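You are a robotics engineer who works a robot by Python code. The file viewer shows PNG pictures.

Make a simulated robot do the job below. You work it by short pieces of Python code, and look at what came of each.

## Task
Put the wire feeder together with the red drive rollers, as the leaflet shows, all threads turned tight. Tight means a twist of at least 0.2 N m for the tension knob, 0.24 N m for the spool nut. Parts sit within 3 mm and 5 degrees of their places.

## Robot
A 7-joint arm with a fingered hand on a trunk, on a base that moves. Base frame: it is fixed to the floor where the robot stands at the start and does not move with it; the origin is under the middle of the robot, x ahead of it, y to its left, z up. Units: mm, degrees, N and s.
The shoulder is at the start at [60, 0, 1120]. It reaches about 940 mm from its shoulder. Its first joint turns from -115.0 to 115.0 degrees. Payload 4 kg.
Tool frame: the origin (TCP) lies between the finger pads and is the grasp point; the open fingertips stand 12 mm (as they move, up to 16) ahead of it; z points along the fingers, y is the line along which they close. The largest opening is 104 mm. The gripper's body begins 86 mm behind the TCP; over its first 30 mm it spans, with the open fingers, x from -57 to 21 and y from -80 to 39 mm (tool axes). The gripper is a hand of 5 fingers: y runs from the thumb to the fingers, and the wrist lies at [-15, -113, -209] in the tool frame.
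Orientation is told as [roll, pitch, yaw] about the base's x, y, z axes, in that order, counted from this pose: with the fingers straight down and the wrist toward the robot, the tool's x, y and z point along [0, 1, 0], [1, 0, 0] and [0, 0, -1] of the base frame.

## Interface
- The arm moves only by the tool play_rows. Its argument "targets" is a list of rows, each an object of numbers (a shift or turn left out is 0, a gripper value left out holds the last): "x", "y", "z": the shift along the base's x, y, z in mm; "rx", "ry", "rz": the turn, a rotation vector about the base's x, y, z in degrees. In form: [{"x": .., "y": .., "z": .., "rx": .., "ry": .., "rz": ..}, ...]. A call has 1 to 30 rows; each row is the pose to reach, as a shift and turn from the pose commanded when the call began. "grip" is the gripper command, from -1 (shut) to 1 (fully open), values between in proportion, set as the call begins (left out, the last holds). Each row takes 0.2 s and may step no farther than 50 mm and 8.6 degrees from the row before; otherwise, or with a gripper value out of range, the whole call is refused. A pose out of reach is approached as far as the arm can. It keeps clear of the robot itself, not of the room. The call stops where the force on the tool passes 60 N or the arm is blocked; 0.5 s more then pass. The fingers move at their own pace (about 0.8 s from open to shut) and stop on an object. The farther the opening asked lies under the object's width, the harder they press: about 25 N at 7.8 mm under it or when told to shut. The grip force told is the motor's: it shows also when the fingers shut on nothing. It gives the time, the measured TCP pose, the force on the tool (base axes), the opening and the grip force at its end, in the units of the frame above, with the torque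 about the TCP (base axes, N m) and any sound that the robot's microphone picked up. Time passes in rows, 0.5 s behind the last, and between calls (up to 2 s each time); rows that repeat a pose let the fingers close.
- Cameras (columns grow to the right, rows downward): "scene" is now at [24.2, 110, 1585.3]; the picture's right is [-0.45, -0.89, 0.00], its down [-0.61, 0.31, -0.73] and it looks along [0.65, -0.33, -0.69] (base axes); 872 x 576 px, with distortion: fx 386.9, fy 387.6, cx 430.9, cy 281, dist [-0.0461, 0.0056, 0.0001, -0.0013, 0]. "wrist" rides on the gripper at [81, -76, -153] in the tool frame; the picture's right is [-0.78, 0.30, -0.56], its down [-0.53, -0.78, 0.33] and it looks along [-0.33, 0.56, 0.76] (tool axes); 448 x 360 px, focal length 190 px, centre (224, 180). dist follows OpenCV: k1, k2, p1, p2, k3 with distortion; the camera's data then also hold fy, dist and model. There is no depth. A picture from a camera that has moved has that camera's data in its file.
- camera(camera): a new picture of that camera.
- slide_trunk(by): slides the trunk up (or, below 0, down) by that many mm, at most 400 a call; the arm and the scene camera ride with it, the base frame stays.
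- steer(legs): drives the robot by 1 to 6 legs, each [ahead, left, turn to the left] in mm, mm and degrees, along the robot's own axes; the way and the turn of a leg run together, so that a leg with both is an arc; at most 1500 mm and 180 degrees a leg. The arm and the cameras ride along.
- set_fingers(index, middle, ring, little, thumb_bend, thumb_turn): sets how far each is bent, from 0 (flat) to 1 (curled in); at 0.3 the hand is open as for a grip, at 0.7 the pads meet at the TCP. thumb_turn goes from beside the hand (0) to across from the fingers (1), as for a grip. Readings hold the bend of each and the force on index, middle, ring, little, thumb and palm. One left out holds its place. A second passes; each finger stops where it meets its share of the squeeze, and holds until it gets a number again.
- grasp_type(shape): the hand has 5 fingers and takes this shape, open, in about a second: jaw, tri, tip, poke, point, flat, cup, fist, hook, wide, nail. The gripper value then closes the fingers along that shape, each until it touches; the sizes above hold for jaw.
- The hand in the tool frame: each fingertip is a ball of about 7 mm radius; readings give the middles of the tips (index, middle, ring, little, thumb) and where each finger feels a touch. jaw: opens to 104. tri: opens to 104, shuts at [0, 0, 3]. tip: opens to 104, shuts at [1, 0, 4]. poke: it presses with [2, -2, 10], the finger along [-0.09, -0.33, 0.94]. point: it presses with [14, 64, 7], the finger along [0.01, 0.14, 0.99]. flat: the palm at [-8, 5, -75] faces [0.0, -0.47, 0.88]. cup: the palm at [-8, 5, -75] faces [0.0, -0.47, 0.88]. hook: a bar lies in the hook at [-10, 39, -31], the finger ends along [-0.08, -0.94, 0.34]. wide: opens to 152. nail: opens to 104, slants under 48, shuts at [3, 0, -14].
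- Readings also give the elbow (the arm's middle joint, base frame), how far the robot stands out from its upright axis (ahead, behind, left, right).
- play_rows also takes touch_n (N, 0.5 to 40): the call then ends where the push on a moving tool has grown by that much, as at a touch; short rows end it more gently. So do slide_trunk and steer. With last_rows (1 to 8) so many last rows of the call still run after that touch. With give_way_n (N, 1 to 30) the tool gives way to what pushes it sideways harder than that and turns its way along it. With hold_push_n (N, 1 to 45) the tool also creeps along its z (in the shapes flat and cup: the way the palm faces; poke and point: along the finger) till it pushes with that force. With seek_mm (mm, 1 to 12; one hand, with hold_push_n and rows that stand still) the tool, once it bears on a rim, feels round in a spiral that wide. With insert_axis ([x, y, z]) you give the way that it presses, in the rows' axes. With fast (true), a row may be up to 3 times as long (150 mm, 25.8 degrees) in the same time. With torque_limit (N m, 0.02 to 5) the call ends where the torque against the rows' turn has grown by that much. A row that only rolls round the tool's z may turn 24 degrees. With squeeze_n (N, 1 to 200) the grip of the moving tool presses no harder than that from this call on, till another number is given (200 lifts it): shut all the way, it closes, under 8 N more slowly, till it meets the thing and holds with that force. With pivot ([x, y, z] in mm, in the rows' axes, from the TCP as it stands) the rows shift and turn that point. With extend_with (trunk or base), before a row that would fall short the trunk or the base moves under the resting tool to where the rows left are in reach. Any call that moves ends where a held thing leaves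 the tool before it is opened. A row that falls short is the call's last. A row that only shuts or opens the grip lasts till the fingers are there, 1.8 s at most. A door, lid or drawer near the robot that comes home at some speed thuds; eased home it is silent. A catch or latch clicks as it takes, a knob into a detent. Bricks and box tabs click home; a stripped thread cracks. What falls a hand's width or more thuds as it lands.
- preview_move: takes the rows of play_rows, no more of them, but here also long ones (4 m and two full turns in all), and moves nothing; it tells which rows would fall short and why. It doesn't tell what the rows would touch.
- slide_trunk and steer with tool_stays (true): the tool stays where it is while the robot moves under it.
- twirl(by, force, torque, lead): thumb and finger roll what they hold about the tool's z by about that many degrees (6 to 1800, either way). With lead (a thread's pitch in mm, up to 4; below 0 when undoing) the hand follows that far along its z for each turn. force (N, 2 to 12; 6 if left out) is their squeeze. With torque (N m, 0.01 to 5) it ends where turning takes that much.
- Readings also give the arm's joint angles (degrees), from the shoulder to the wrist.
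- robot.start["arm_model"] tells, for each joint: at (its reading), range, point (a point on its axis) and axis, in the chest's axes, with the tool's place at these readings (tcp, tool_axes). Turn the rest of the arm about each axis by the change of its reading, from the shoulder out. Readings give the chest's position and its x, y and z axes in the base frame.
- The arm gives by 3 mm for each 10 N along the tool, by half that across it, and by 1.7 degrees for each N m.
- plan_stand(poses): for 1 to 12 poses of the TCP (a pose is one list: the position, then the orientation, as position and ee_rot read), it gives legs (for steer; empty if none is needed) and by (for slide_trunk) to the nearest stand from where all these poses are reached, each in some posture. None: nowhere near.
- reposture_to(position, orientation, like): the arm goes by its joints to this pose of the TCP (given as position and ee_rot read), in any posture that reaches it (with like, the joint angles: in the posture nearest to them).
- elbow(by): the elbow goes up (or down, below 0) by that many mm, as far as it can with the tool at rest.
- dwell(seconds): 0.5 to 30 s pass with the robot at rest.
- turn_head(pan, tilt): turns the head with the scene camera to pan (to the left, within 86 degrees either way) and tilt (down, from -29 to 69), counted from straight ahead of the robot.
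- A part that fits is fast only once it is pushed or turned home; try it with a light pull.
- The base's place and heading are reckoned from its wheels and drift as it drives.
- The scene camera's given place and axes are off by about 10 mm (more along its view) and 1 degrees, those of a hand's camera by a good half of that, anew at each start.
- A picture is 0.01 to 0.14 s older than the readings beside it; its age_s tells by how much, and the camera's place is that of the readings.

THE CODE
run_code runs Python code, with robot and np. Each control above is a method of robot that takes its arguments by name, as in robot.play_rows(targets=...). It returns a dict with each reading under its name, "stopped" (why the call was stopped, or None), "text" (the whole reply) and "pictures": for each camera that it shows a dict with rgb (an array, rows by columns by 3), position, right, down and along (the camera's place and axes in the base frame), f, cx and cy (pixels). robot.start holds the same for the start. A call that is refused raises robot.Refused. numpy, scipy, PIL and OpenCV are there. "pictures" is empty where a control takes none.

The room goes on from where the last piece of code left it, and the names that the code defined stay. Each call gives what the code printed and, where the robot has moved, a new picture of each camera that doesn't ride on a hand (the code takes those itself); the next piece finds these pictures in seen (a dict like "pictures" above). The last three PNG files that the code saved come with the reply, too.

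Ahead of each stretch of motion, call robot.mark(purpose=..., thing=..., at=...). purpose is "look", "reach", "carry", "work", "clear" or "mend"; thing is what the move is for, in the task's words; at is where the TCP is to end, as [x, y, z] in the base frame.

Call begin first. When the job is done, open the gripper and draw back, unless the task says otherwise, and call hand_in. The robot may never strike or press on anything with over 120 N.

Request:
begin()

```text
The code runs in /workdir/runs/start0.
t: 0.0
position: [372.9, -302.1, 1230.7]
ee_rot: [0.1, 0.0, 0.0]
force: [-0.4, 0.3, -0.5]
ft_torque: [0.01, 0.01, 0.01]
width: 103.8
gripper_force: 0.0
shape: jaw
bend: [0.3, 0.3, 0.3, 0.3, 0.3, 0.97]
finger forces: [0.0, 0.1, 0.0, 0.0, 0.0, 0.0]
fingertips: [[6.3, 57.9, 3.8], [-10.6, 59.8, 4.8], [-28.0, 58.5, 0.0], [-42.6, 56.6, -19.4], [0.6, -59.6, 1.7]]
joint angles: [49.9, 4.2, -8.6, 90.5, 34.3, 67.8, -66.7]
elbow: [78.5, -20.1, 1465.9]
trunk travel left (down, up): [-700.0, 290.0]
robot x, y, heading: [1.0, 0.9, -0.3]
stands out: [449.0, 276.0, 276.0, 369.0]
chest position: [0.4, -0.2, 1120.7]
chest axes: [[1.0, 0.0, -0.0006], [0.0, 1.0, 0.0001], [0.0006, -0.0001, 1.0]]
head pan, tilt: [-27.1, 43.4]
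at 0 s; pictures: scene
```

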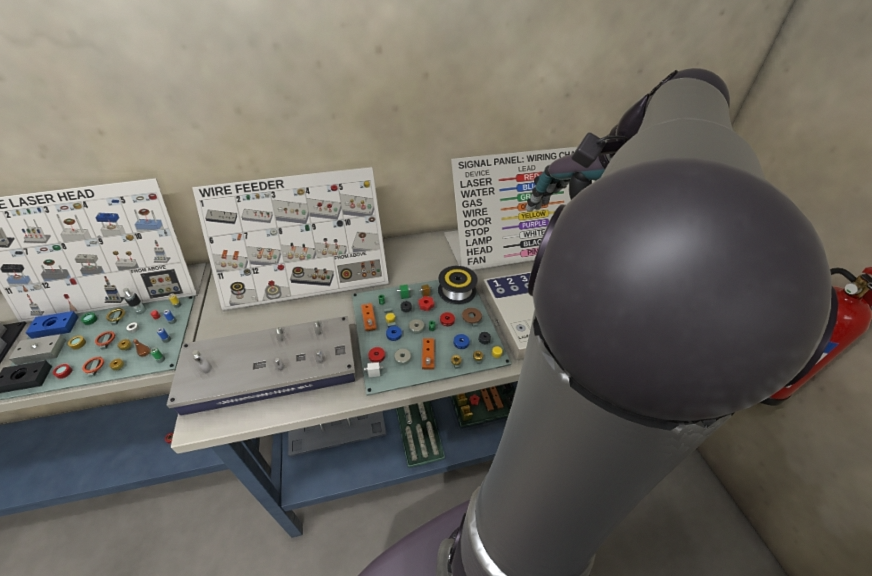

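```python
from PIL import Image
import cv2, json
print(robot.start.keys())
s=robot.start['pictures']['scene']
print({k:v for k,v in s.items() if k!='rgb'})
print(robot.start['arm_model'])
def crop(p,box,sc,name):
    im=Image.fromarray(p['rgb'] if isinstance(p,dict) else p).crop(box)
    im=im.resize((int(im.width*sc),int(im.height*sc)),Image.LANCZOS); im.save(name)
crop(s,(185,160,395,315),6,'a.png')
crop(s,(340,255,520,405),7,'b.png')
r=robot.camera(camera='wrist')
w=r['pictures']['wrist']
print({k:v for k,v in w.items() if k!='rgb'})
crop(w,(0,0,448,360),2.5,'c.png')
```

```text
dict_keys(['stopped', 'text', 't', 'position', 'ee_rot', 'force', 'ft_torque', 'width', 'gripper_force', 'shape', 'bend', 'finger forces', 'fingertips', 'joint angles', 'elbow', 'trunk travel left (down, up)', 'robot x, y, heading', 'stands out', 'chest position', 'chest axes', 'head pan, tilt', 'pictures', 'arm_model'])
{'position': array([  24.2,  110. , 1585.3]), 'right': array([-4.548e-01, -8.906e-01,  1.000e-04]), 'down': array([-0.6122,  0.3125, -0.7263]), 'along': array([ 0.6468, -0.3304, -0.6874]), 'f': 386.9, 'cx': 430.9, 'cy': 281.0, 'fy': 387.6, 'dist': array([-0.0461,  0.0056,  0.0001, -0.0013,  0.    ]), 'model': 'radial', 'age_s': 0.029}
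{'at': [49.92, 4.23, -8.61, 90.51, 34.32, 67.78, -66.71], 'range': [[-112.0, 112.0], [-18.0, 155.0], [-147.0, 147.0], [2.0, 152.0], [-164.0, 164.0], [-115.0, 115.0], [-172.0, 172.0]], 'point': [[59.4, 0.1, -99.9], [59.4, 0.1, 0.1], [64.3, -5.8, 104.9], [75.8, -19.6, 349.2], [134.0, -114.8, 340.1], [257.8, -317.2, 320.7], [299.9, -317.2, 264.8]], 'axis': [[0.0006, -0.0001, -1.0], [0.7651, 0.6439, 0.0003], [0.047, -0.0564, 0.9973], [0.8527, 0.5223, -0.0106], [0.5199, -0.8503, -0.0814], [0.7333, 0.3954, 0.5531], [0.6022, -0.0002, -0.7983]], 'slides': [False, False, False, False, False, False, False], 'tcp': [371.4, -302.3, 111.5], 'tool_axes': [[0.0001, 1.0, -0.0002], [1.0, -0.0001, 0.0005], [0.0005, -0.0002, -1.0]]}
{'position': array([ 296.1, -222.7, 1382.6]), 'right': array([ 0.2972, -0.7766,  0.5556]), 'down': array([-0.7783, -0.5341, -0.3302]), 'along': array([ 0.5532, -0.3343, -0.7631]), 'f': 189.7, 'cx': 224.0, 'cy': 180.0, 'age_s': 0.048}
at 0 s; pictures: a.png, b.png, c.png
```

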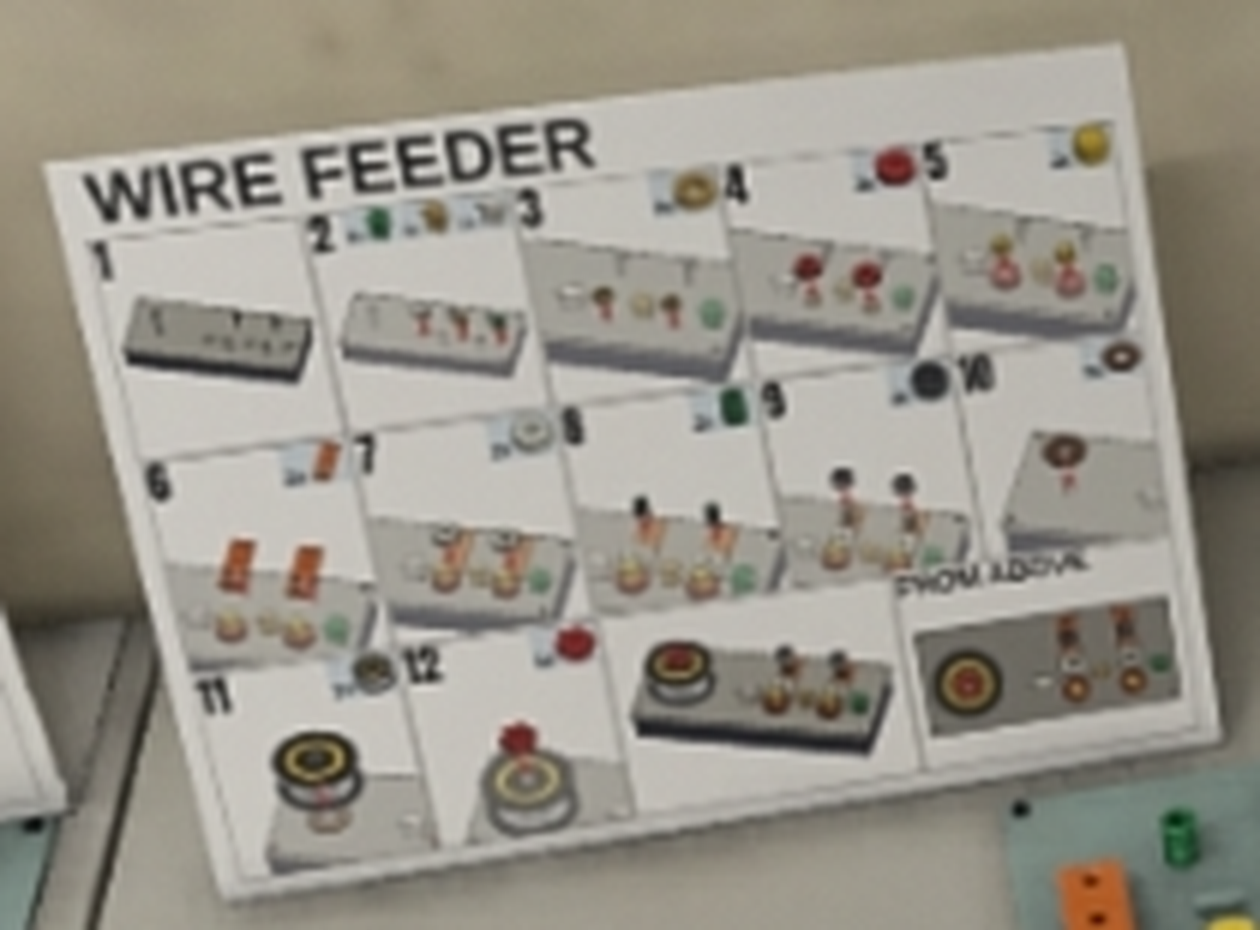

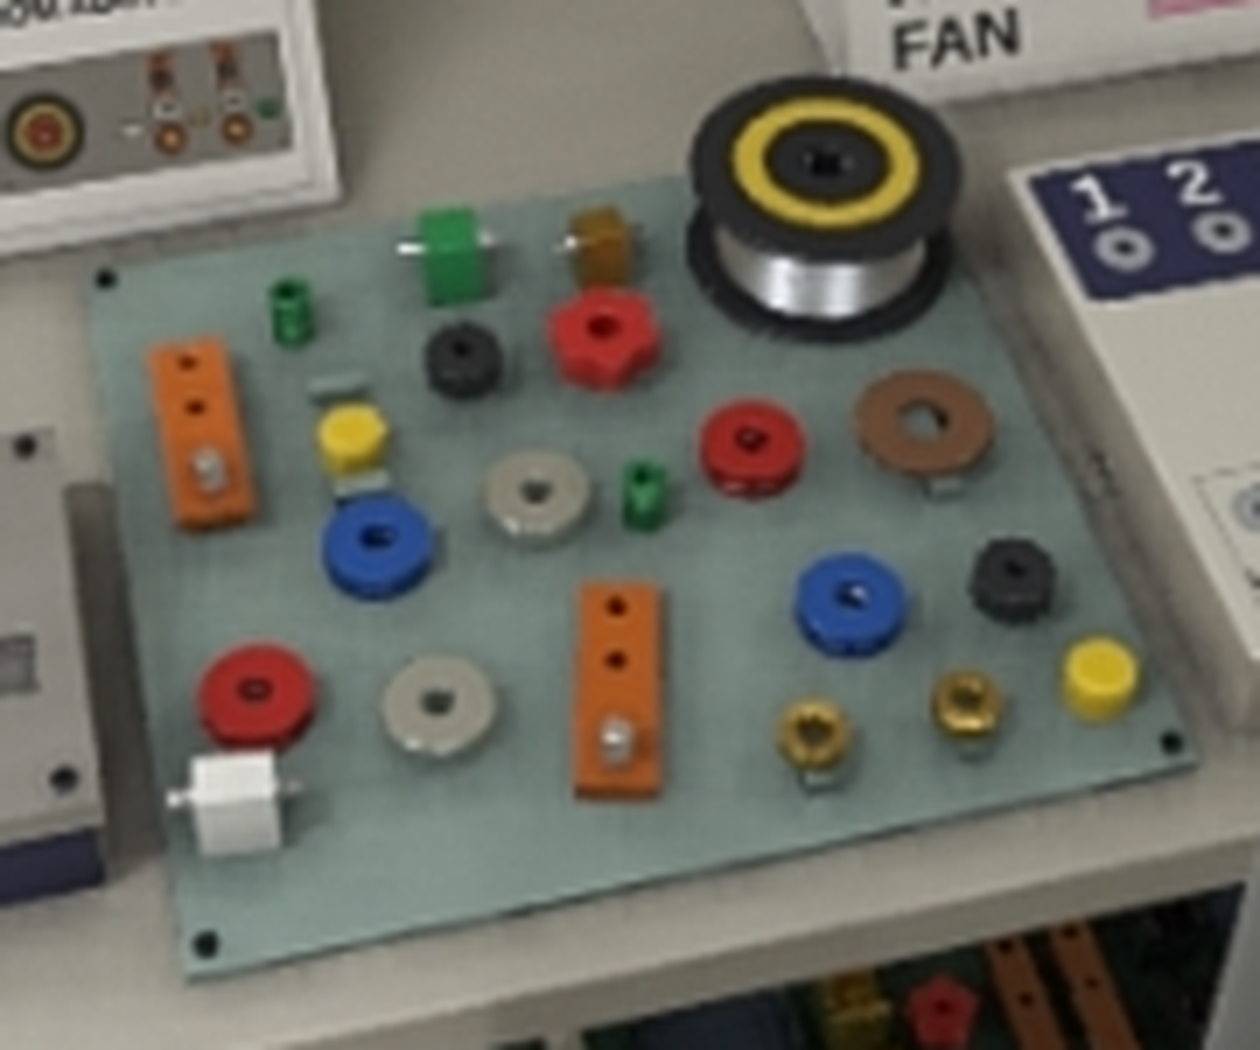

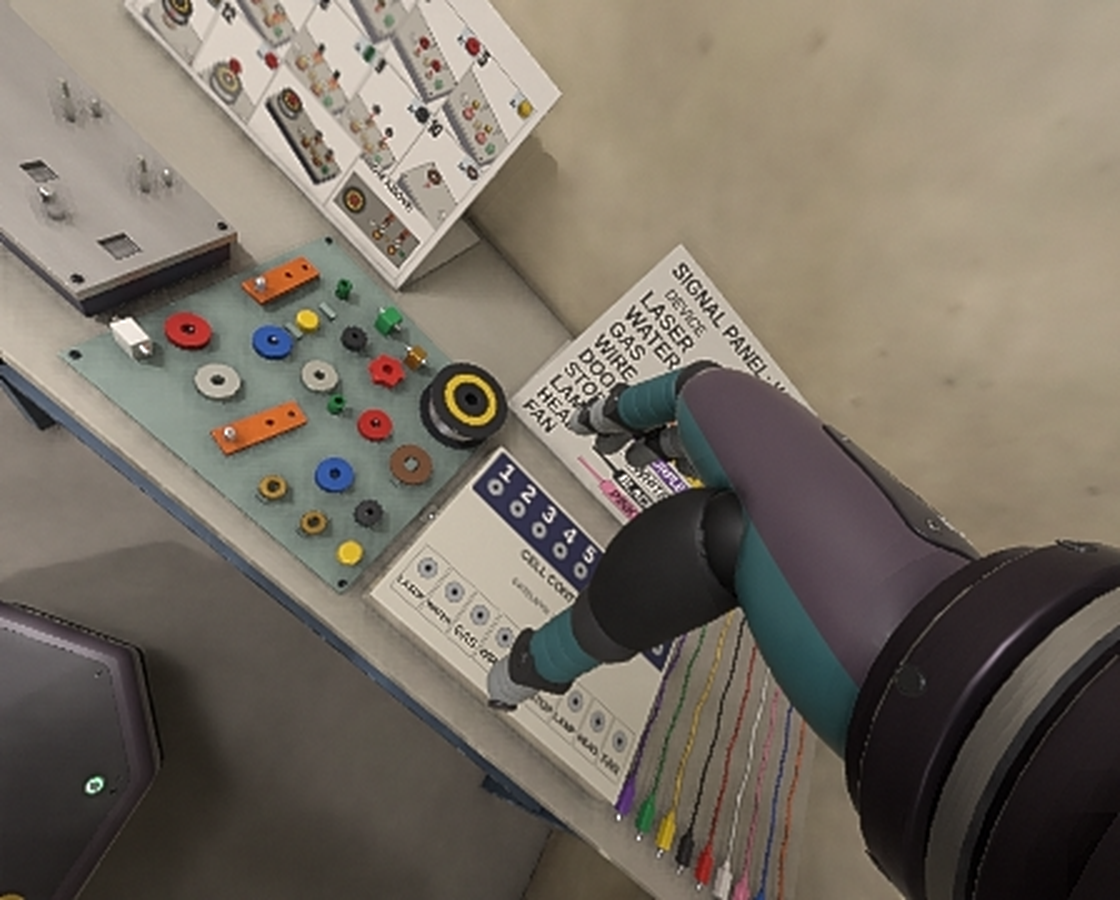

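```python
from scipy.spatial.transform import Rotation as Rot
def ray(p,u,v):
    K=np.array([[p['f'],0,p['cx']],[0,p.get('fy',p['f']),p['cy']],[0,0,1.]])
    d=np.array(p.get('dist',np.zeros(5)),float)
    xy=cv2.undistortPointsIter(np.array([[[u,v]]],float),K,d,None,None,(3,50,1e-9))[0,0]
    r=xy[0]*np.array(p['right'])+xy[1]*np.array(p['down'])+np.array(p['along'])
    return np.array(p['position'],float), r/np.linalg.norm(r)
def proj(p,X):
    X=np.atleast_2d(np.array(X,float))-np.array(p['position'])
    c=np.stack([X@p['right'],X@p['down'],X@p['along']],1)
    K=np.array([[p['f'],0,p['cx']],[0,p.get('fy',p['f']),p['cy']],[0,0,1.]])
    d=np.array(p.get('dist',np.zeros(5)),float)
    return cv2.projectPoints(c,np.zeros(3),np.zeros(3),K,d)[0][:,0]
def onz(p,u,v,z):
    o,r=ray(p,u,v); return o+r*(z-o[2])/r[2]
def tri(obs):
    A=np.zeros((3,3));b=np.zeros(3)
    rs=[ray(*o) for o in obs]
    for o,r in rs:
        M=np.eye(3)-np.outer(r,r);A+=M;b+=M@o
    X=np.linalg.solve(A,b)
    return X,[round(float(np.linalg.norm(np.cross(X-o,r))),1) for o,r in rs]
np.set_printoptions(precision=1,suppress=True,linewidth=150)
def avgpic(cam,n=6):
    ps=[robot.camera(camera=cam)['pictures'][cam] for i in range(n)]
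    p=dict(ps[-1]); p['rgb']=np.mean([q['rgb'].astype(float) for q in ps],0).round().astype(np.uint8); return p
S0=avgpic('scene'); W0=avgpic('wrist')
pairs={'matFL':((340+205/7,255+943/7),(75/2.5,355/2.5)),'matFR':((340+1171/7,255+742/7),(342/2.5,583/2.5)),'matBL':((340+106/7,255+278/7),(329/2.5,241/2.5)),
'spool':((340+825/7,255+162/7),(473/2.5,399/2.5)),'plateFR':((340+63/7,255+778/7),(77/2.5,279/2.5)),'plateBR':((340+25/7,255+445/7),(222/2.5,227/2.5)),'leafTR':((185+1122/6,160+43/6),(562/2.5,95/2.5)),'leafBR':((185+1222/6,160+738/6),(398/2.5,290/2.5))}
for k,(a,b) in pairs.items(): print(k,*tri([(S0,a[0]-.5,a[1]-.5),(W0,b[0]-.5,b[1]-.5)]))
crop(S0,(155,305,370,425),6,'a.png')
crop(S0,(185,160,395,315),6,'b.png')
crop(W0,(30,0,240,130),6,'c.png')
```

```text
matFL [475.5  24.9 841.5] [6.1, 6.1]
matFR [ 395.  -277.7  856.6] [5.6, 5.6]
matBL [774.1 -43.5 829.1] [7.2, 7.2]
spool [ 659.4 -299.9  878.3] [7.7, 7.7]
plateFR [520.7  48.9 886. ] [6.2, 6.2]
plateBR [658.2  17.7 881.2] [7.1, 7.1]
leafTR [ 954.5 -185.7 1090.7] [5.1, 5.1]
leafBR [ 779.2 -144.4  825.1] [7.4, 7.4]
at 0 s; pictures: a.png, b.png, c.png
```

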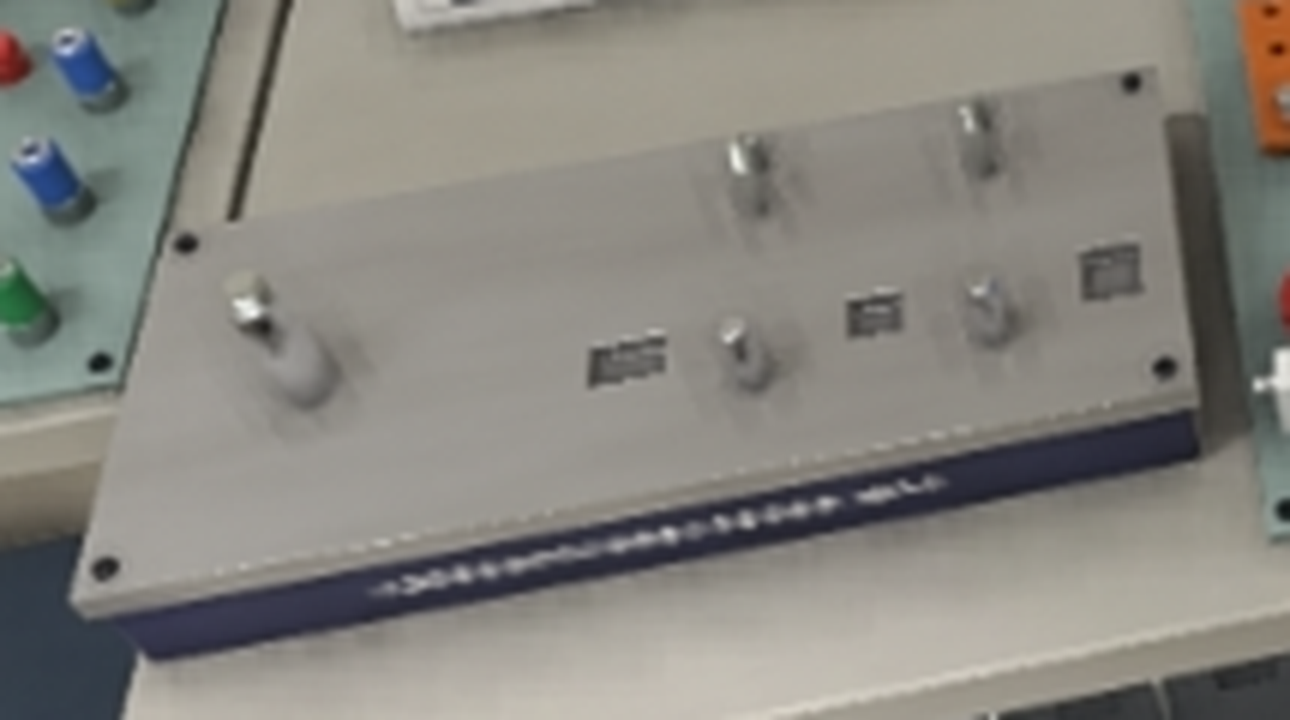

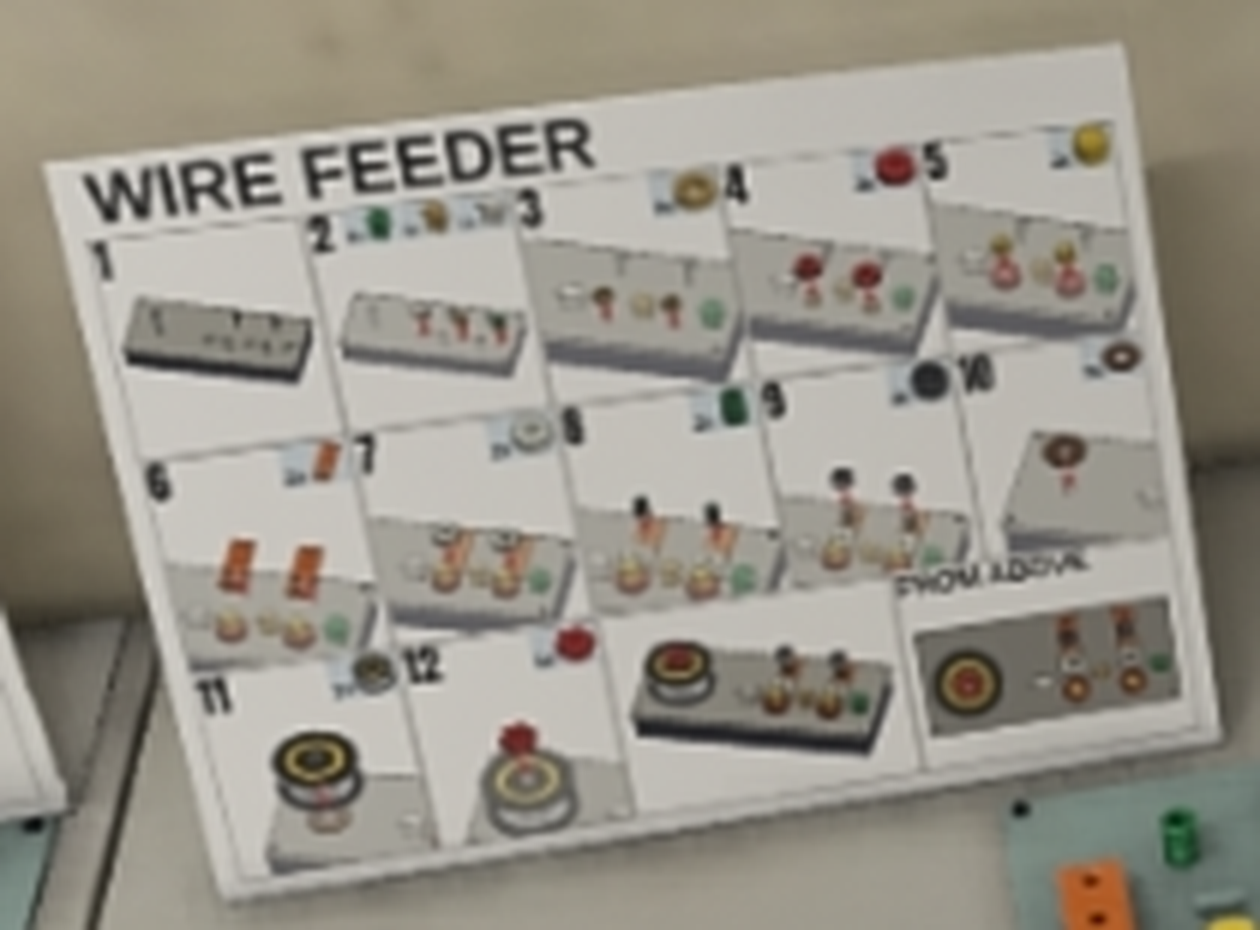

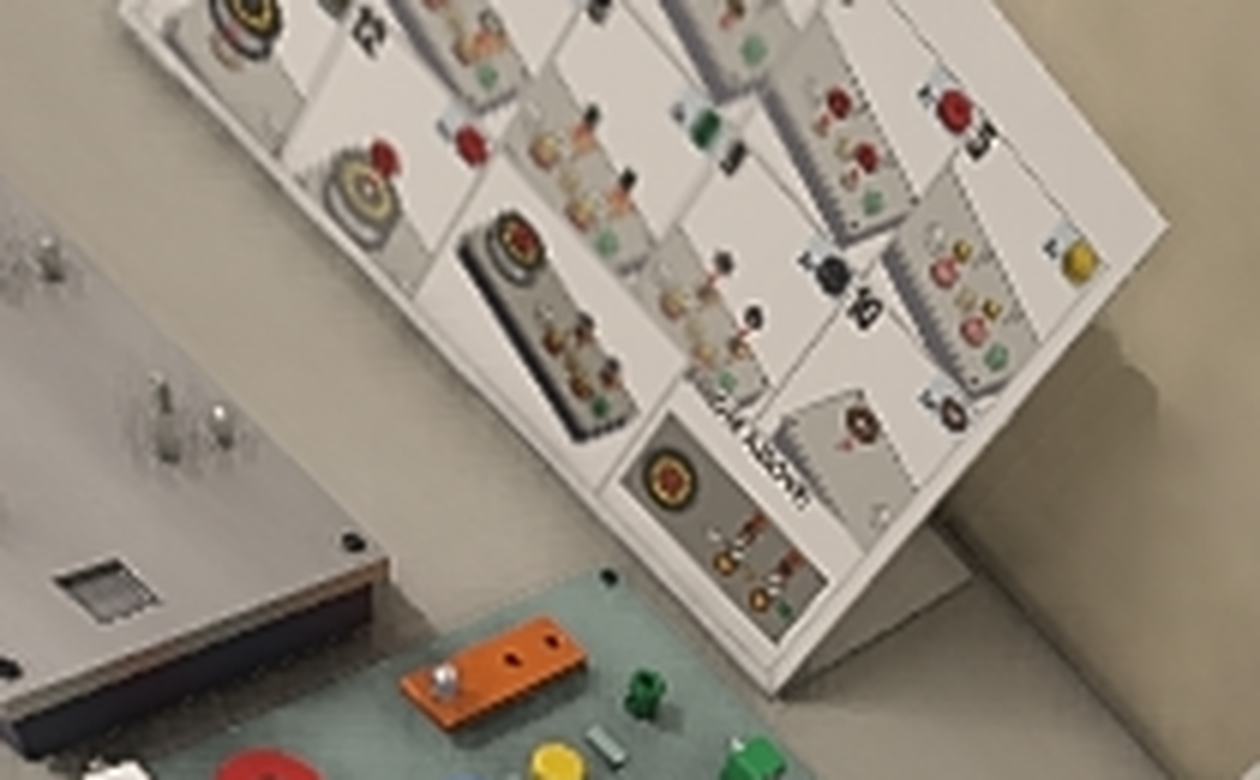

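```python
def dotfit(p,u,v,r=4):
    g=p['rgb'].astype(float).mean(2)
    for it in range(3):
        ui,vi=int(round(u)),int(round(v))
        if ui-r<0 or vi-r<0 or ui+r>=g.shape[1] or vi+r>=g.shape[0]: return None
        pa=g[vi-r:vi+r+1,ui-r:ui+r+1]
        yy,xx=np.mgrid[-r:r+1,-r:r+1]
        bg=np.percentile(pa,60); mn=pa.min()
        wgt=np.clip((bg-pa)/(bg-mn)-0.3,0,1)*((xx-(u-ui))**2+(yy-(v-vi))**2<=(r-0.5)**2)
        u=ui+(wgt*xx).sum()/wgt.sum(); v=vi+(wgt*yy).sum()/wgt.sum()
    return u,v
sd={'mFL':(340+205/7,255+943/7),'mFR':(340+1171/7,255+742/7),'mBL':(340+106/7,255+278/7),'pFR':(155+1164/6,305+367/6),'pBR':(155+1131/6,305+82/6),'pFL':(155+105/6,305+568/6),'pBL':(155+186/6,305+243/6)}
sd={k:dotfit(S0,a-.5,b-.5,3) for k,(a,b) in sd.items()}
for k,v in sd.items(): print(k,np.array(v),onz(S0,*v,850 if k[0]=='m' else 890))
def topview(p,c,ang,wd,ht,z,sc,name=None,grid=None):
    a=np.radians(ang); f=np.array([np.cos(a),np.sin(a),0]); l=np.array([-np.sin(a),np.cos(a),0])
    jj,ii=np.meshgrid(np.arange(int(wd*sc)),np.arange(int(ht*sc)))
    X=np.array([c[0],c[1],z])+(ht/2-ii[...,None]/sc)*f+(wd/2-jj[...,None]/sc)*l
    D=X-p['position']; x=(D@p['right'])/(D@p['along']); y=(D@p['down'])/(D@p['along'])
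    d=p.get('dist',np.zeros(5)); r2=x*x+y*y; k=1+d[0]*r2+d[1]*r2*r2
    xd=x*k+2*d[2]*x*y+d[3]*(r2+2*x*x); yd=y*k+d[2]*(r2+2*y*y)+2*d[3]*x*y
    u=xd*p['f']+p['cx']; v=yd*p.get('fy',p['f'])+p['cy']
    u[(D@p['along'])<=0]=-10
    im=cv2.remap(p['rgb'],u.astype(np.float32),v.astype(np.float32),cv2.INTER_LANCZOS4)
    if name: Image.fromarray(im).save(name)
    return im
topview(S0,(590,-160),-15,400,400,860,3,'a.png');
topview(W0,(590,-160),-15,400,400,860,3,'b.png');
topview(S0,(630,210),-15,460,240,890,3,'c.png');
```

```text
mFL [369.  389.5] [475.9  27.8 850. ]
mFR [506.9 360.6] [ 402.5 -278.   850. ]
mBL [354.6 294.4] [762.5 -38.5 850. ]
pFR [348.7 365.8] [524.5  50.9 890. ]
pBR [343.1 318.3] [658.6  20.1 890. ]
pFL [172.1 399.3] [607.3 395.9 890. ]
pBL [185.6 345.2] [742.7 364.7 890. ]
at 0 s; pictures: a.png, b.png, c.png
```

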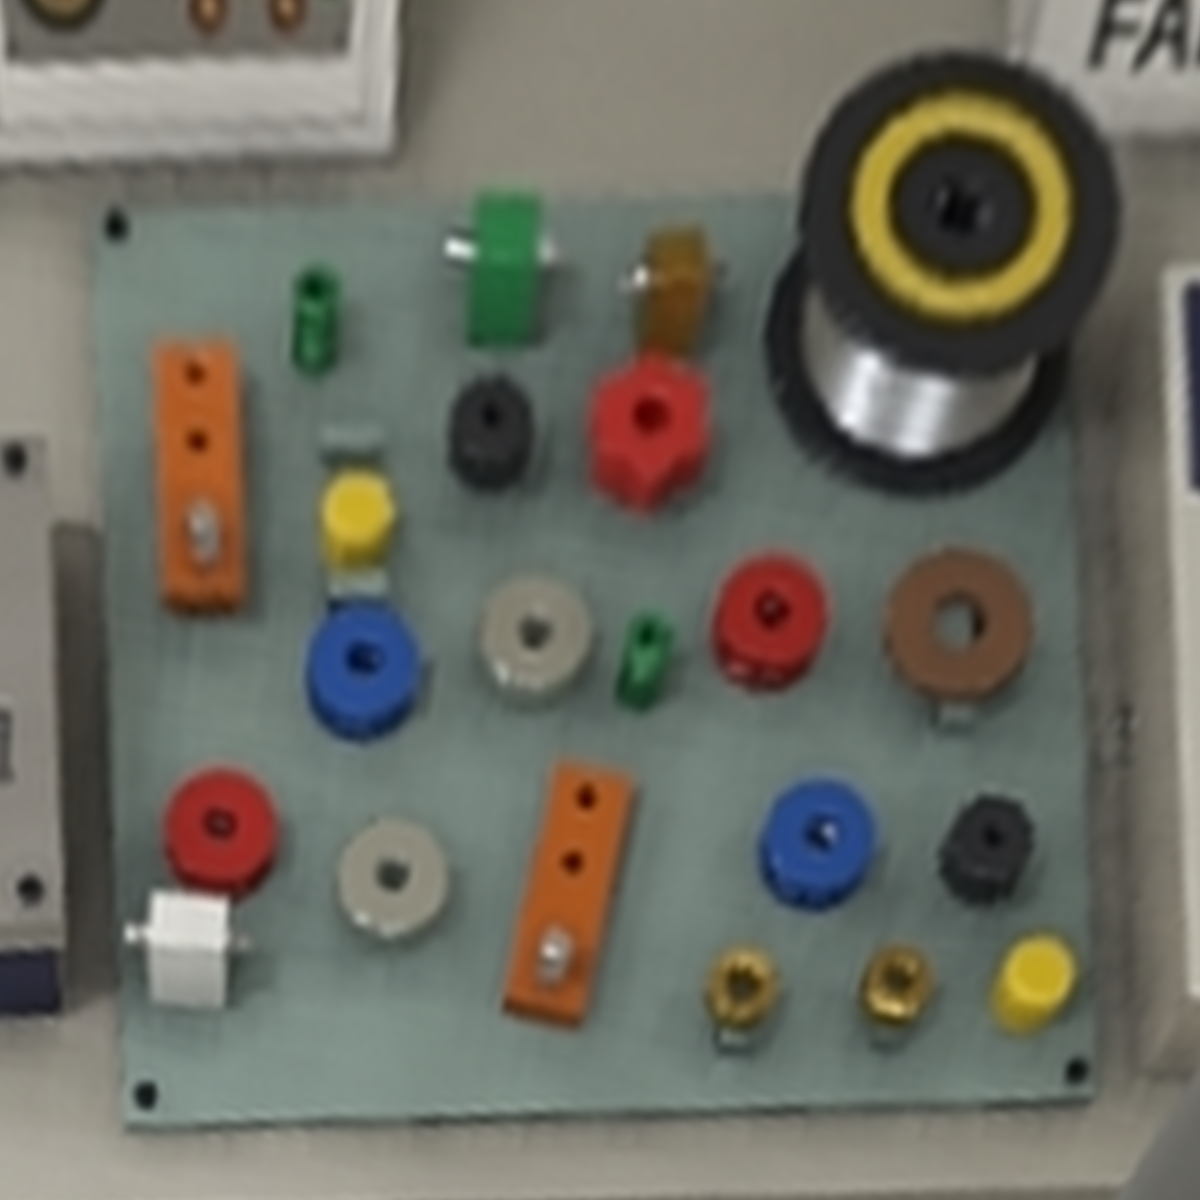

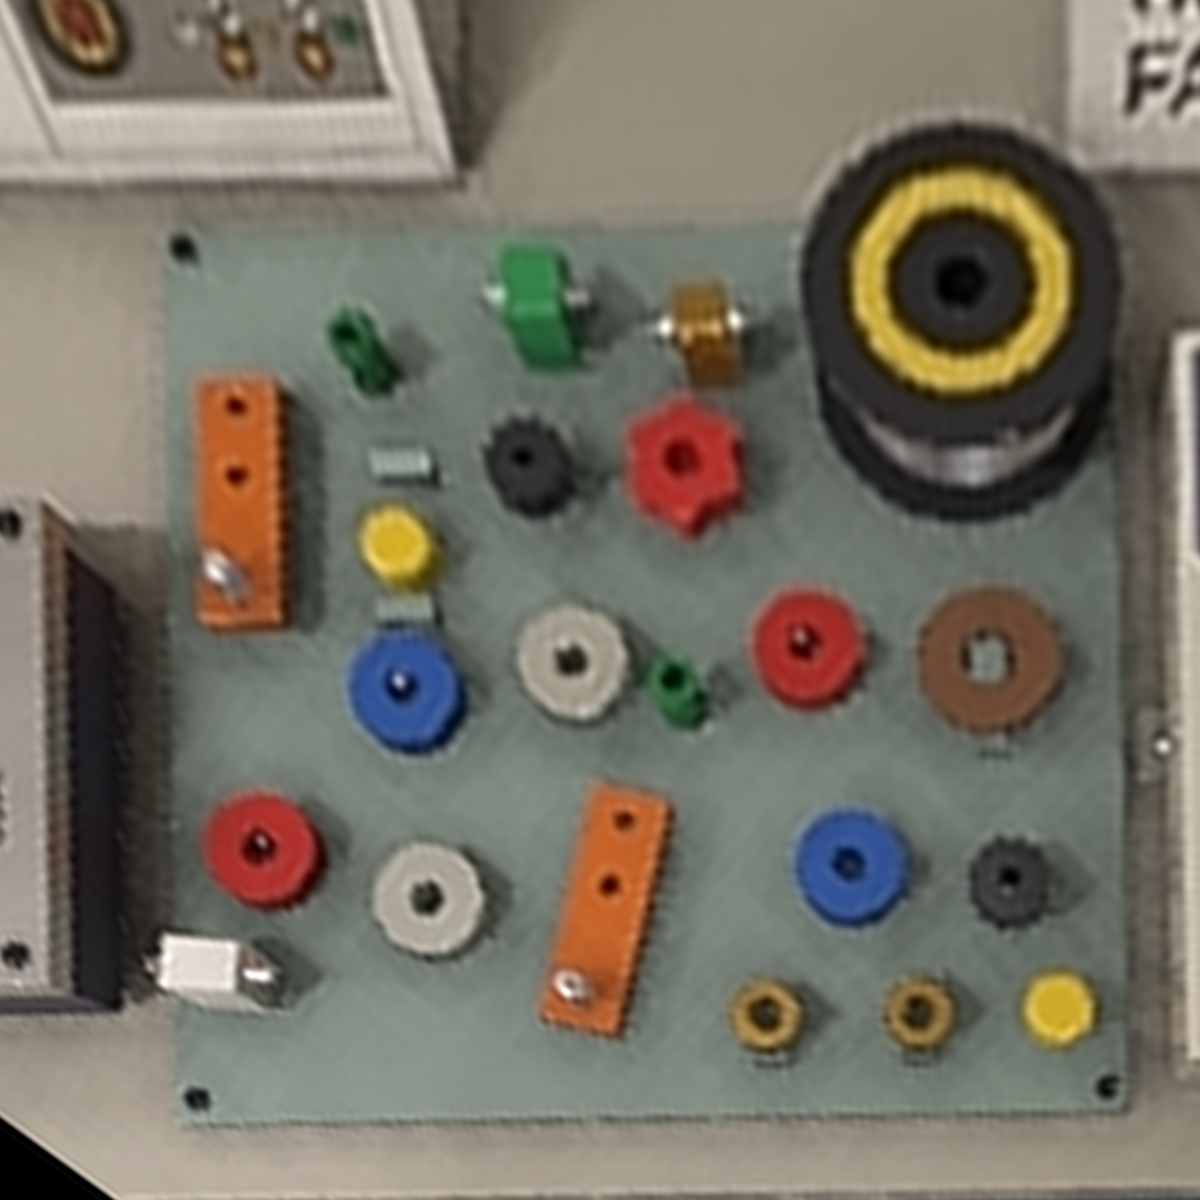

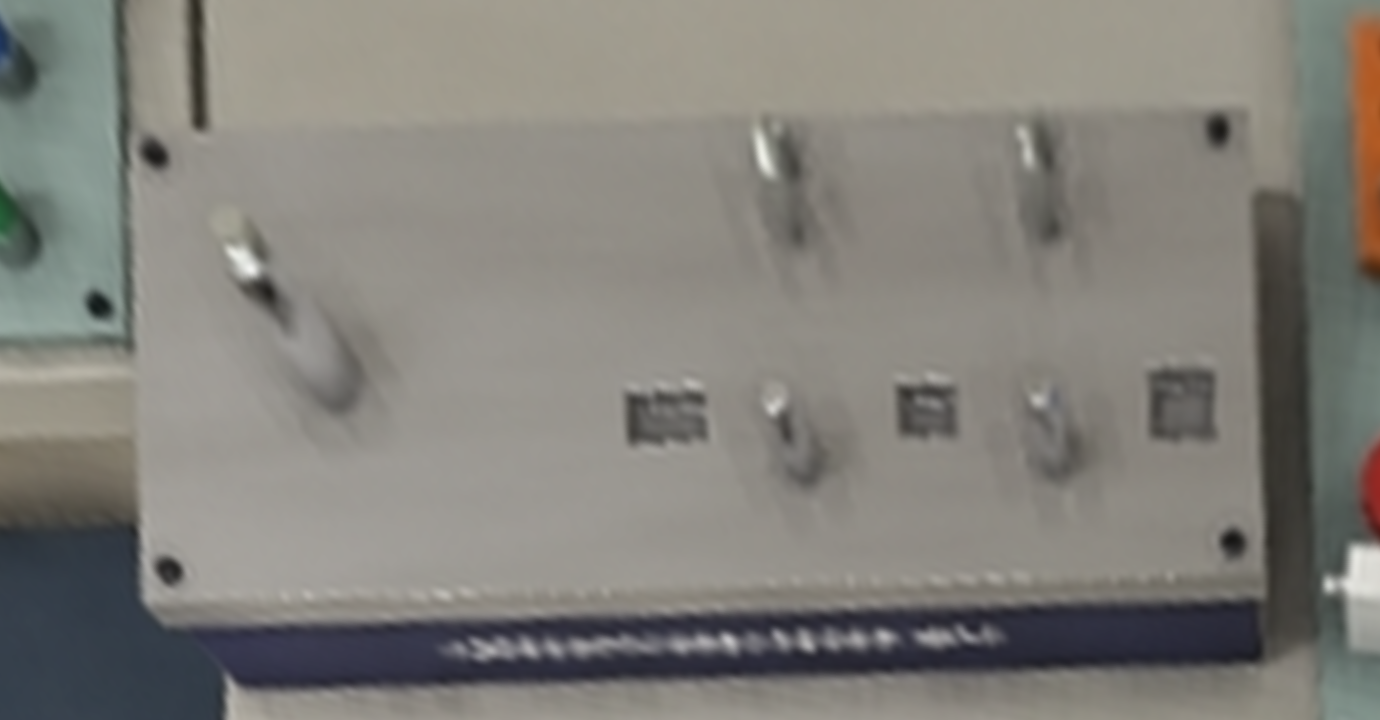

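```python
import pickle,os
R0=np.array([[0,1,0],[1,0,0],[0,0,-1.]]).T
def Rof(e): return Rot.from_euler('xyz',e,degrees=True).as_matrix()@R0
ST={'r':robot.start}
LOG=[]
def upd(r,show=True):
    ST['r']=r
    if show:
        print('t',r['t'],'pos',r['position'],'rot',r['ee_rot'],'F',r['force'],'T',r['ft_torque'],'w',r['width'],'gf',r['gripper_force'],'ff',r['finger forces'],'stop',r['stopped'])
        ex=[l for l in r['text'].split('\n') if not any(l.startswith(k+':') for k in ['t','position','ee_rot','force','ft_torque','width','gripper_force','shape','bend','finger forces','fingertips','joint angles','elbow','trunk travel left (down, up)','robot x, y, heading','stands out','chest position','chest axes','head pan, tilt'])]
        ex=[l for l in ex if l.strip() and not l.startswith('at ')]
        if ex: print('   >>',' | '.join(ex))
    return r
def P(): return np.array(ST['r']['position'],float)
def E(): return np.array(ST['r']['ee_rot'],float)
VIEWS=[]
def snap(tag='',n=4):
    rs=[robot.camera(camera='wrist') for i in range(n)]
    p=dict(rs[-1]['pictures']['wrist']); p['rgb']=np.mean([q['pictures']['wrist']['rgb'].astype(float) for q in rs],0).round().astype(np.uint8)
    r=rs[-1] if 'position' in rs[-1] else ST['r']
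    p['tcp']=np.array(r['position'],float); p['rot']=np.array(r['ee_rot'],float); p['tips']=np.array(r['fingertips']); p['tag']=tag; p['width']=r['width']
    VIEWS.append(p); return p
W0['tcp']=np.array(robot.start['position']);W0['rot']=np.array(robot.start['ee_rot']);W0['tips']=np.array(robot.start['fingertips']);W0['tag']='start';VIEWS.append(W0)
def mkrows(pts,e1=None,step=40,rstep=7.5,ease=True,rot_span=(0,1),smooth=25,p0=None,e0=None,endstep=8):
    """polyline from present pose through pts with rounded corners, eased speed"""
    p0=P() if p0 is None else np.array(p0,float); e0=E() if e0 is None else np.array(e0,float)
    pl=[p0]+[np.array(q,float) for q in pts]
    path=[pl[0]]
    for i in range(1,len(pl)-1):
        a,b,c=pl[i-1],pl[i],pl[i+1]
        la,lc=np.linalg.norm(a-b),np.linalg.norm(c-b)
        da=min(smooth,la*0.5); dc=min(smooth*2,lc*0.5)
        if la>lc: da=min(smooth*2,la*0.5); dc=min(smooth,lc*0.5)
        A=b+(a-b)/max(la,1e-9)*da; C=b+(c-b)/max(lc,1e-9)*dc
        for t in np.linspace(0,1,9): path.append((1-t)**2*A+2*t*(1-t)*b+t*t*C)
    path.append(pl[-1]); path=np.array(path)
    s=np.r_[0,np.cumsum(np.linalg.norm(np.diff(path,axis=0),axis=1))]; L=s[-1]
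    rv=np.zeros(3) if e1 is None else Rot.from_matrix(Rof(e1)@Rof(e0).T).as_rotvec(degrees=True)
    for n in range(1,31):
        t=np.arange(0,n+1)/n
        u=(0.25*t+0.75*(t*t*(3-2*t))) if ease else t
        ss=u*L
        X=np.stack([np.interp(ss,s,path[:,k]) for k in range(3)],1) if L>1e-6 else np.tile(p0,(n+1,1))
        a=np.clip((u-rot_span[0])/(rot_span[1]-rot_span[0]),0,1)
        if np.max(np.diff(ss))<=step and np.max(np.diff(a))*np.linalg.norm(rv)<=rstep: break
    return [dict(zip(['x','y','z','rx','ry','rz'],[round(float(v),3) for v in np.r_[X[i]-p0,rv*a[i]]])) for i in range(1,n+1)]
def go(pts,e1=None,step=40,rstep=7.5,ease=True,rot_span=(0,1),smooth=25,hold=0,show=True,**kw):
    if np.ndim(pts)==1: pts=[pts]
    rows=mkrows(pts,e1,step,rstep,ease,rot_span,smooth)
    rows+= [rows[-1]]*hold
    return upd(robot.play_rows(targets=rows,**kw),show)
def prev(pts,e1=None,**k):
    if np.ndim(pts)==1: pts=[pts]
    print(robot.preview_move(targets=mkrows(pts,e1,**k))['text'])
YAW=-13.3
prev([[560,-190,1060],[682,-164,880]],[0,0,YAW])
prev([[560,-190,1060],[560,100,1000],[680,330,940]],[0,0,YAW])
print(robot.plan_stand(poses=[[682,-164,870,0,0,YAW],[680,330,910,0,0,YAW],[430,-260,865,0,0,YAW],[490,0,865,0,0,YAW],[690,-50,865,0,0,YAW+90],[660,160,910,0,0,YAW+90],[500,-130,865,0,0,YAW+90]])['text'])
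print(robot.plan_stand(poses=[[690,-50,865,0,0,YAW-90],[660,160,910,0,0,YAW-90],[500,-130,865,0,0,YAW-90]])['text'])
robot.mark(purpose='reach',thing='green wire guide',at=[682,-164,880])
r=upd(robot.grasp_type(shape='tip')); print(r['fingertips'],r['bend'])
r=go([540,-150,1060],[0,0,YAW])
print(r['joint angles'],r['elbow'],r['pictures'].keys(),r['chest position'])
v=snap('way1'); crop(v,(0,0,448,360),3,'a.png')
```

```text
every row is in reach
fingertips at the last pose, as now bent (base frame): [[739.0, -172.0, 877.0], [736.0, -189.0, 877.0], [732.0, -205.0, 881.0], [727.0, -219.0, 900.0], [624.0, -151.0, 878.0]]
every row is in reach
fingertips at the last pose, as now bent (base frame): [[737.0, 322.0, 937.0], [734.0, 305.0, 937.0], [730.0, 289.0, 941.0], [725.0, 275.0, 960.0], [622.0, 343.0, 938.0]]
legs: [[75.0, 0.0, 0.0]]
by: 0.0
legs: [[150.0, 0.0, 0.0]]
by: 0.0
t 0.9 pos [372.6, -301.8, 1230.4] rot [0.1, 0.1, 0.0] F [-0.1, 0.8, 0.2] T [-0.03, -0.01, 0.0] w 103.0 gf 0.2 ff [0.0, 0.1, 0.1, 0.0, 0.0, 0.1] stop None
[[0.8, 58.3, 2.9], [-8.9, -3.2, -42.1], [-24.9, -8.2, -49.8], [-37.0, -8.0, -56.5], [0.6, -59.6, 1.7]] [0.31, 0.9, 0.92, 0.92, 0.3, 0.97]
t 4.1 pos [540.2, -151.2, 1059.8] rot [-0.2, -0.2, -13.2] F [0.5, 0.4, -0.2] T [0.01, 0.02, -0.05] w 104.0 gf 0.0 ff [0.0, 0.0, 0.0, 0.0, 0.0, 0.0] stop None
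   >> joints allow a turn about the tool's z of: [170.0, -160.0]
[19.8, 15.6, -1.2, 106.7, 13.1, 21.2, -18.3] [151.8, -30.6, 1456.3] dict_keys([]) [0.7, 0.2, 1120.1]
at 4 s; pictures: scene, a.png
```

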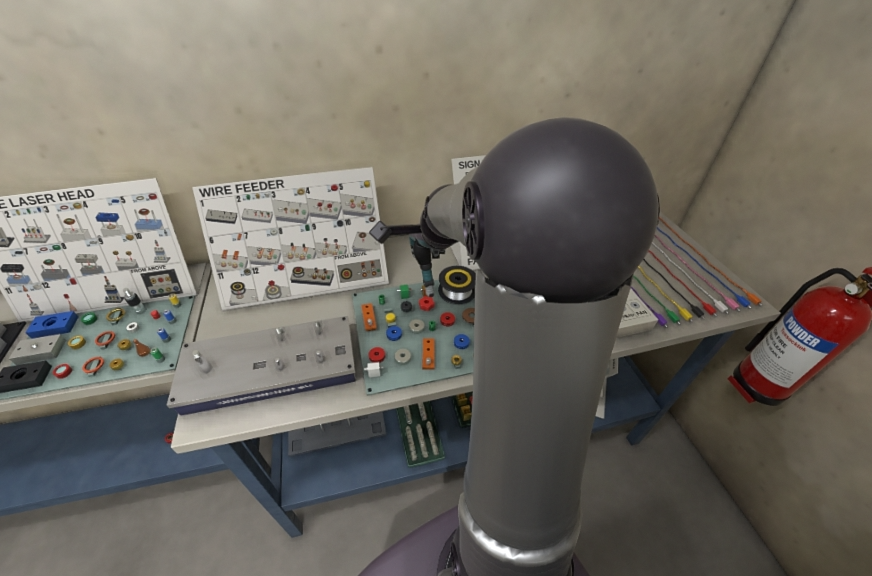

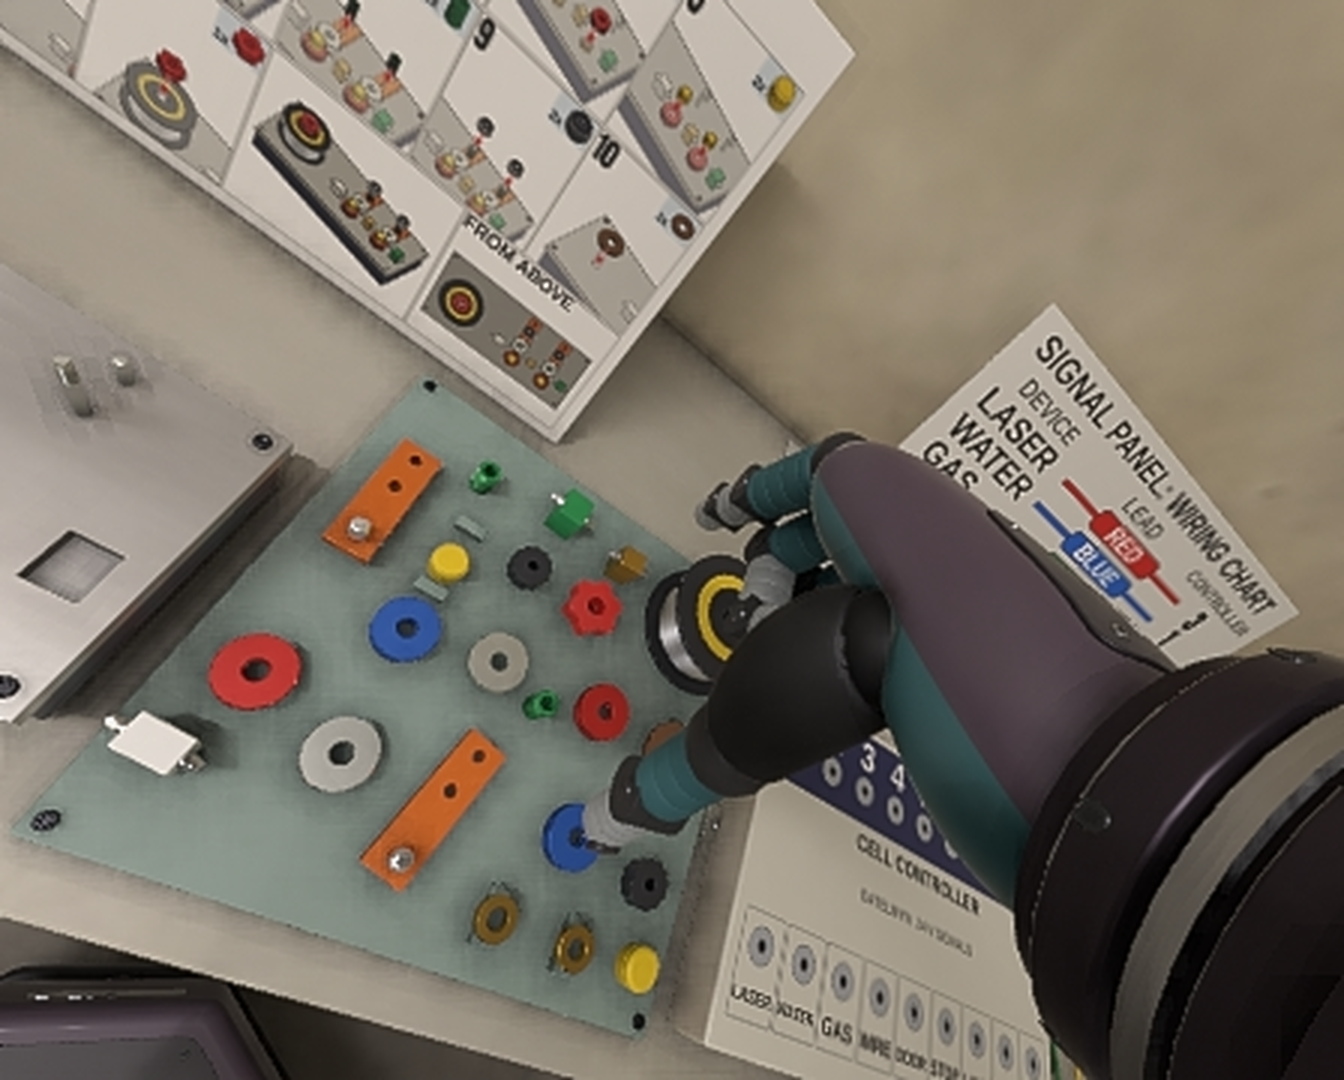

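```python
from scipy.optimize import least_squares
V1=VIEWS[1]
OBS={} # (view index or 'S', name)->uv
for k,v in sd.items(): OBS[('S',k)]=v
for k,(a,b) in {'mFL':(75,355),'mFR':(342,583),'mBL':(329,241),'pFR':(77,279),'pBR':(222,227)}.items(): OBS[(0,k)]=dotfit(W0,a/2.5-.5,b/2.5-.5,4)
for k,(a,b,rr) in {'mFL':(45,820,7),'mFR':(639,1021,5),'mBL':(430,385,4),'pBR':(262,441,6)}.items(): OBS[(1,k)]=dotfit(V1,a/3-.5,b/3-.5,rr)
for k in ['mFL','mFR','mBL','pBR']: print(k,OBS[(0,k)],OBS[(1,k)],*tri([(W0,*OBS[(0,k)]),(V1,*OBS[(1,k)])]))
for v in VIEWS:
    Rt=Rof(v['rot']); print((v['position']-v['tcp'])@Rt, np.round(np.array([v['right'],v['down'],v['along']])@Rt,4).tolist())
    print(proj(v,v['tcp']+v['tips'][[0,4]]@Rt.T))
for q in [[682,-164,870,0,0,YAW],[680,330,910,0,0,YAW],[430,-260,865,0,0,YAW],[490,0,865,0,0,YAW],[690,-50,865,0,0,YAW+90],[660,160,910,0,0,YAW+90],[500,-130,865,0,0,YAW+90]]:
    print(q,robot.plan_stand(poses=[q])['text'].replace('\n',' '))
crop(V1,(180,140,260,200),12,'a.png');crop(V1,(170,240,250,300),12,'b.png')
crop(W0,(170,240,250,300),12,'c.png')
```

```text
mFL (np.float64(29.63215648854962), np.float64(141.36625318066157)) (np.float64(15.282048465154467), np.float64(272.93712019150155)) [464.4  11.5 861.1] [0.9, 0.9]
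mFR (np.float64(136.4059522729335), np.float64(232.8465656474004)) (np.float64(212.4872749844817), np.float64(340.06448720601423)) [ 390.6 -281.9  858.1] [0.7, 0.7]
mBL (np.float64(131.07234789391575), np.float64(95.72289391575663)) (np.float64(142.93674815677144), np.float64(128.1591967403958)) [736.5 -57.3 863.8] [0.4, 0.4]
pBR (np.float64(88.50951374207189), np.float64(90.05549682875264)) (np.float64(87.09461767016154), np.float64(146.88374713978348)) [632.7   1.3 907.6] [0.5, 0.5]
[  79.7  -76.8 -151.8] [[-0.7756, 0.2972, -0.557], [-0.5347, -0.7783, 0.3293], [-0.3356, 0.5532, 0.7625]]
[[233.  167.5]
 [200.4 278.4]]
[  82.2  -75.9 -152.8] [[-0.7767, 0.2959, -0.556], [-0.5334, -0.7785, 0.3308], [-0.3349, 0.5534, 0.7625]]
[[239.2 171.6]
 [202.3 281.6]]
[682, -164, 870, 0, 0, -13.3] legs: [] by: 0.0
[680, 330, 910, 0, 0, -13.3] legs: [[75.0, 0.0, 0.0]] by: 0.0
[430, -260, 865, 0, 0, -13.3] legs: [] by: 0.0
[490, 0, 865, 0, 0, -13.3] legs: [] by: 0.0
[690, -50, 865, 0, 0, 76.7] legs: [[75.0, -75.0, 0.0]] by: 0.0
[660, 160, 910, 0, 0, 76.7] legs: [[75.0, 0.0, 0.0]] by: 0.0
[500, -130, 865, 0, 0, 76.7] legs: [] by: 0.0
at 4 s; pictures: scene, a.png, b.png, c.png
```

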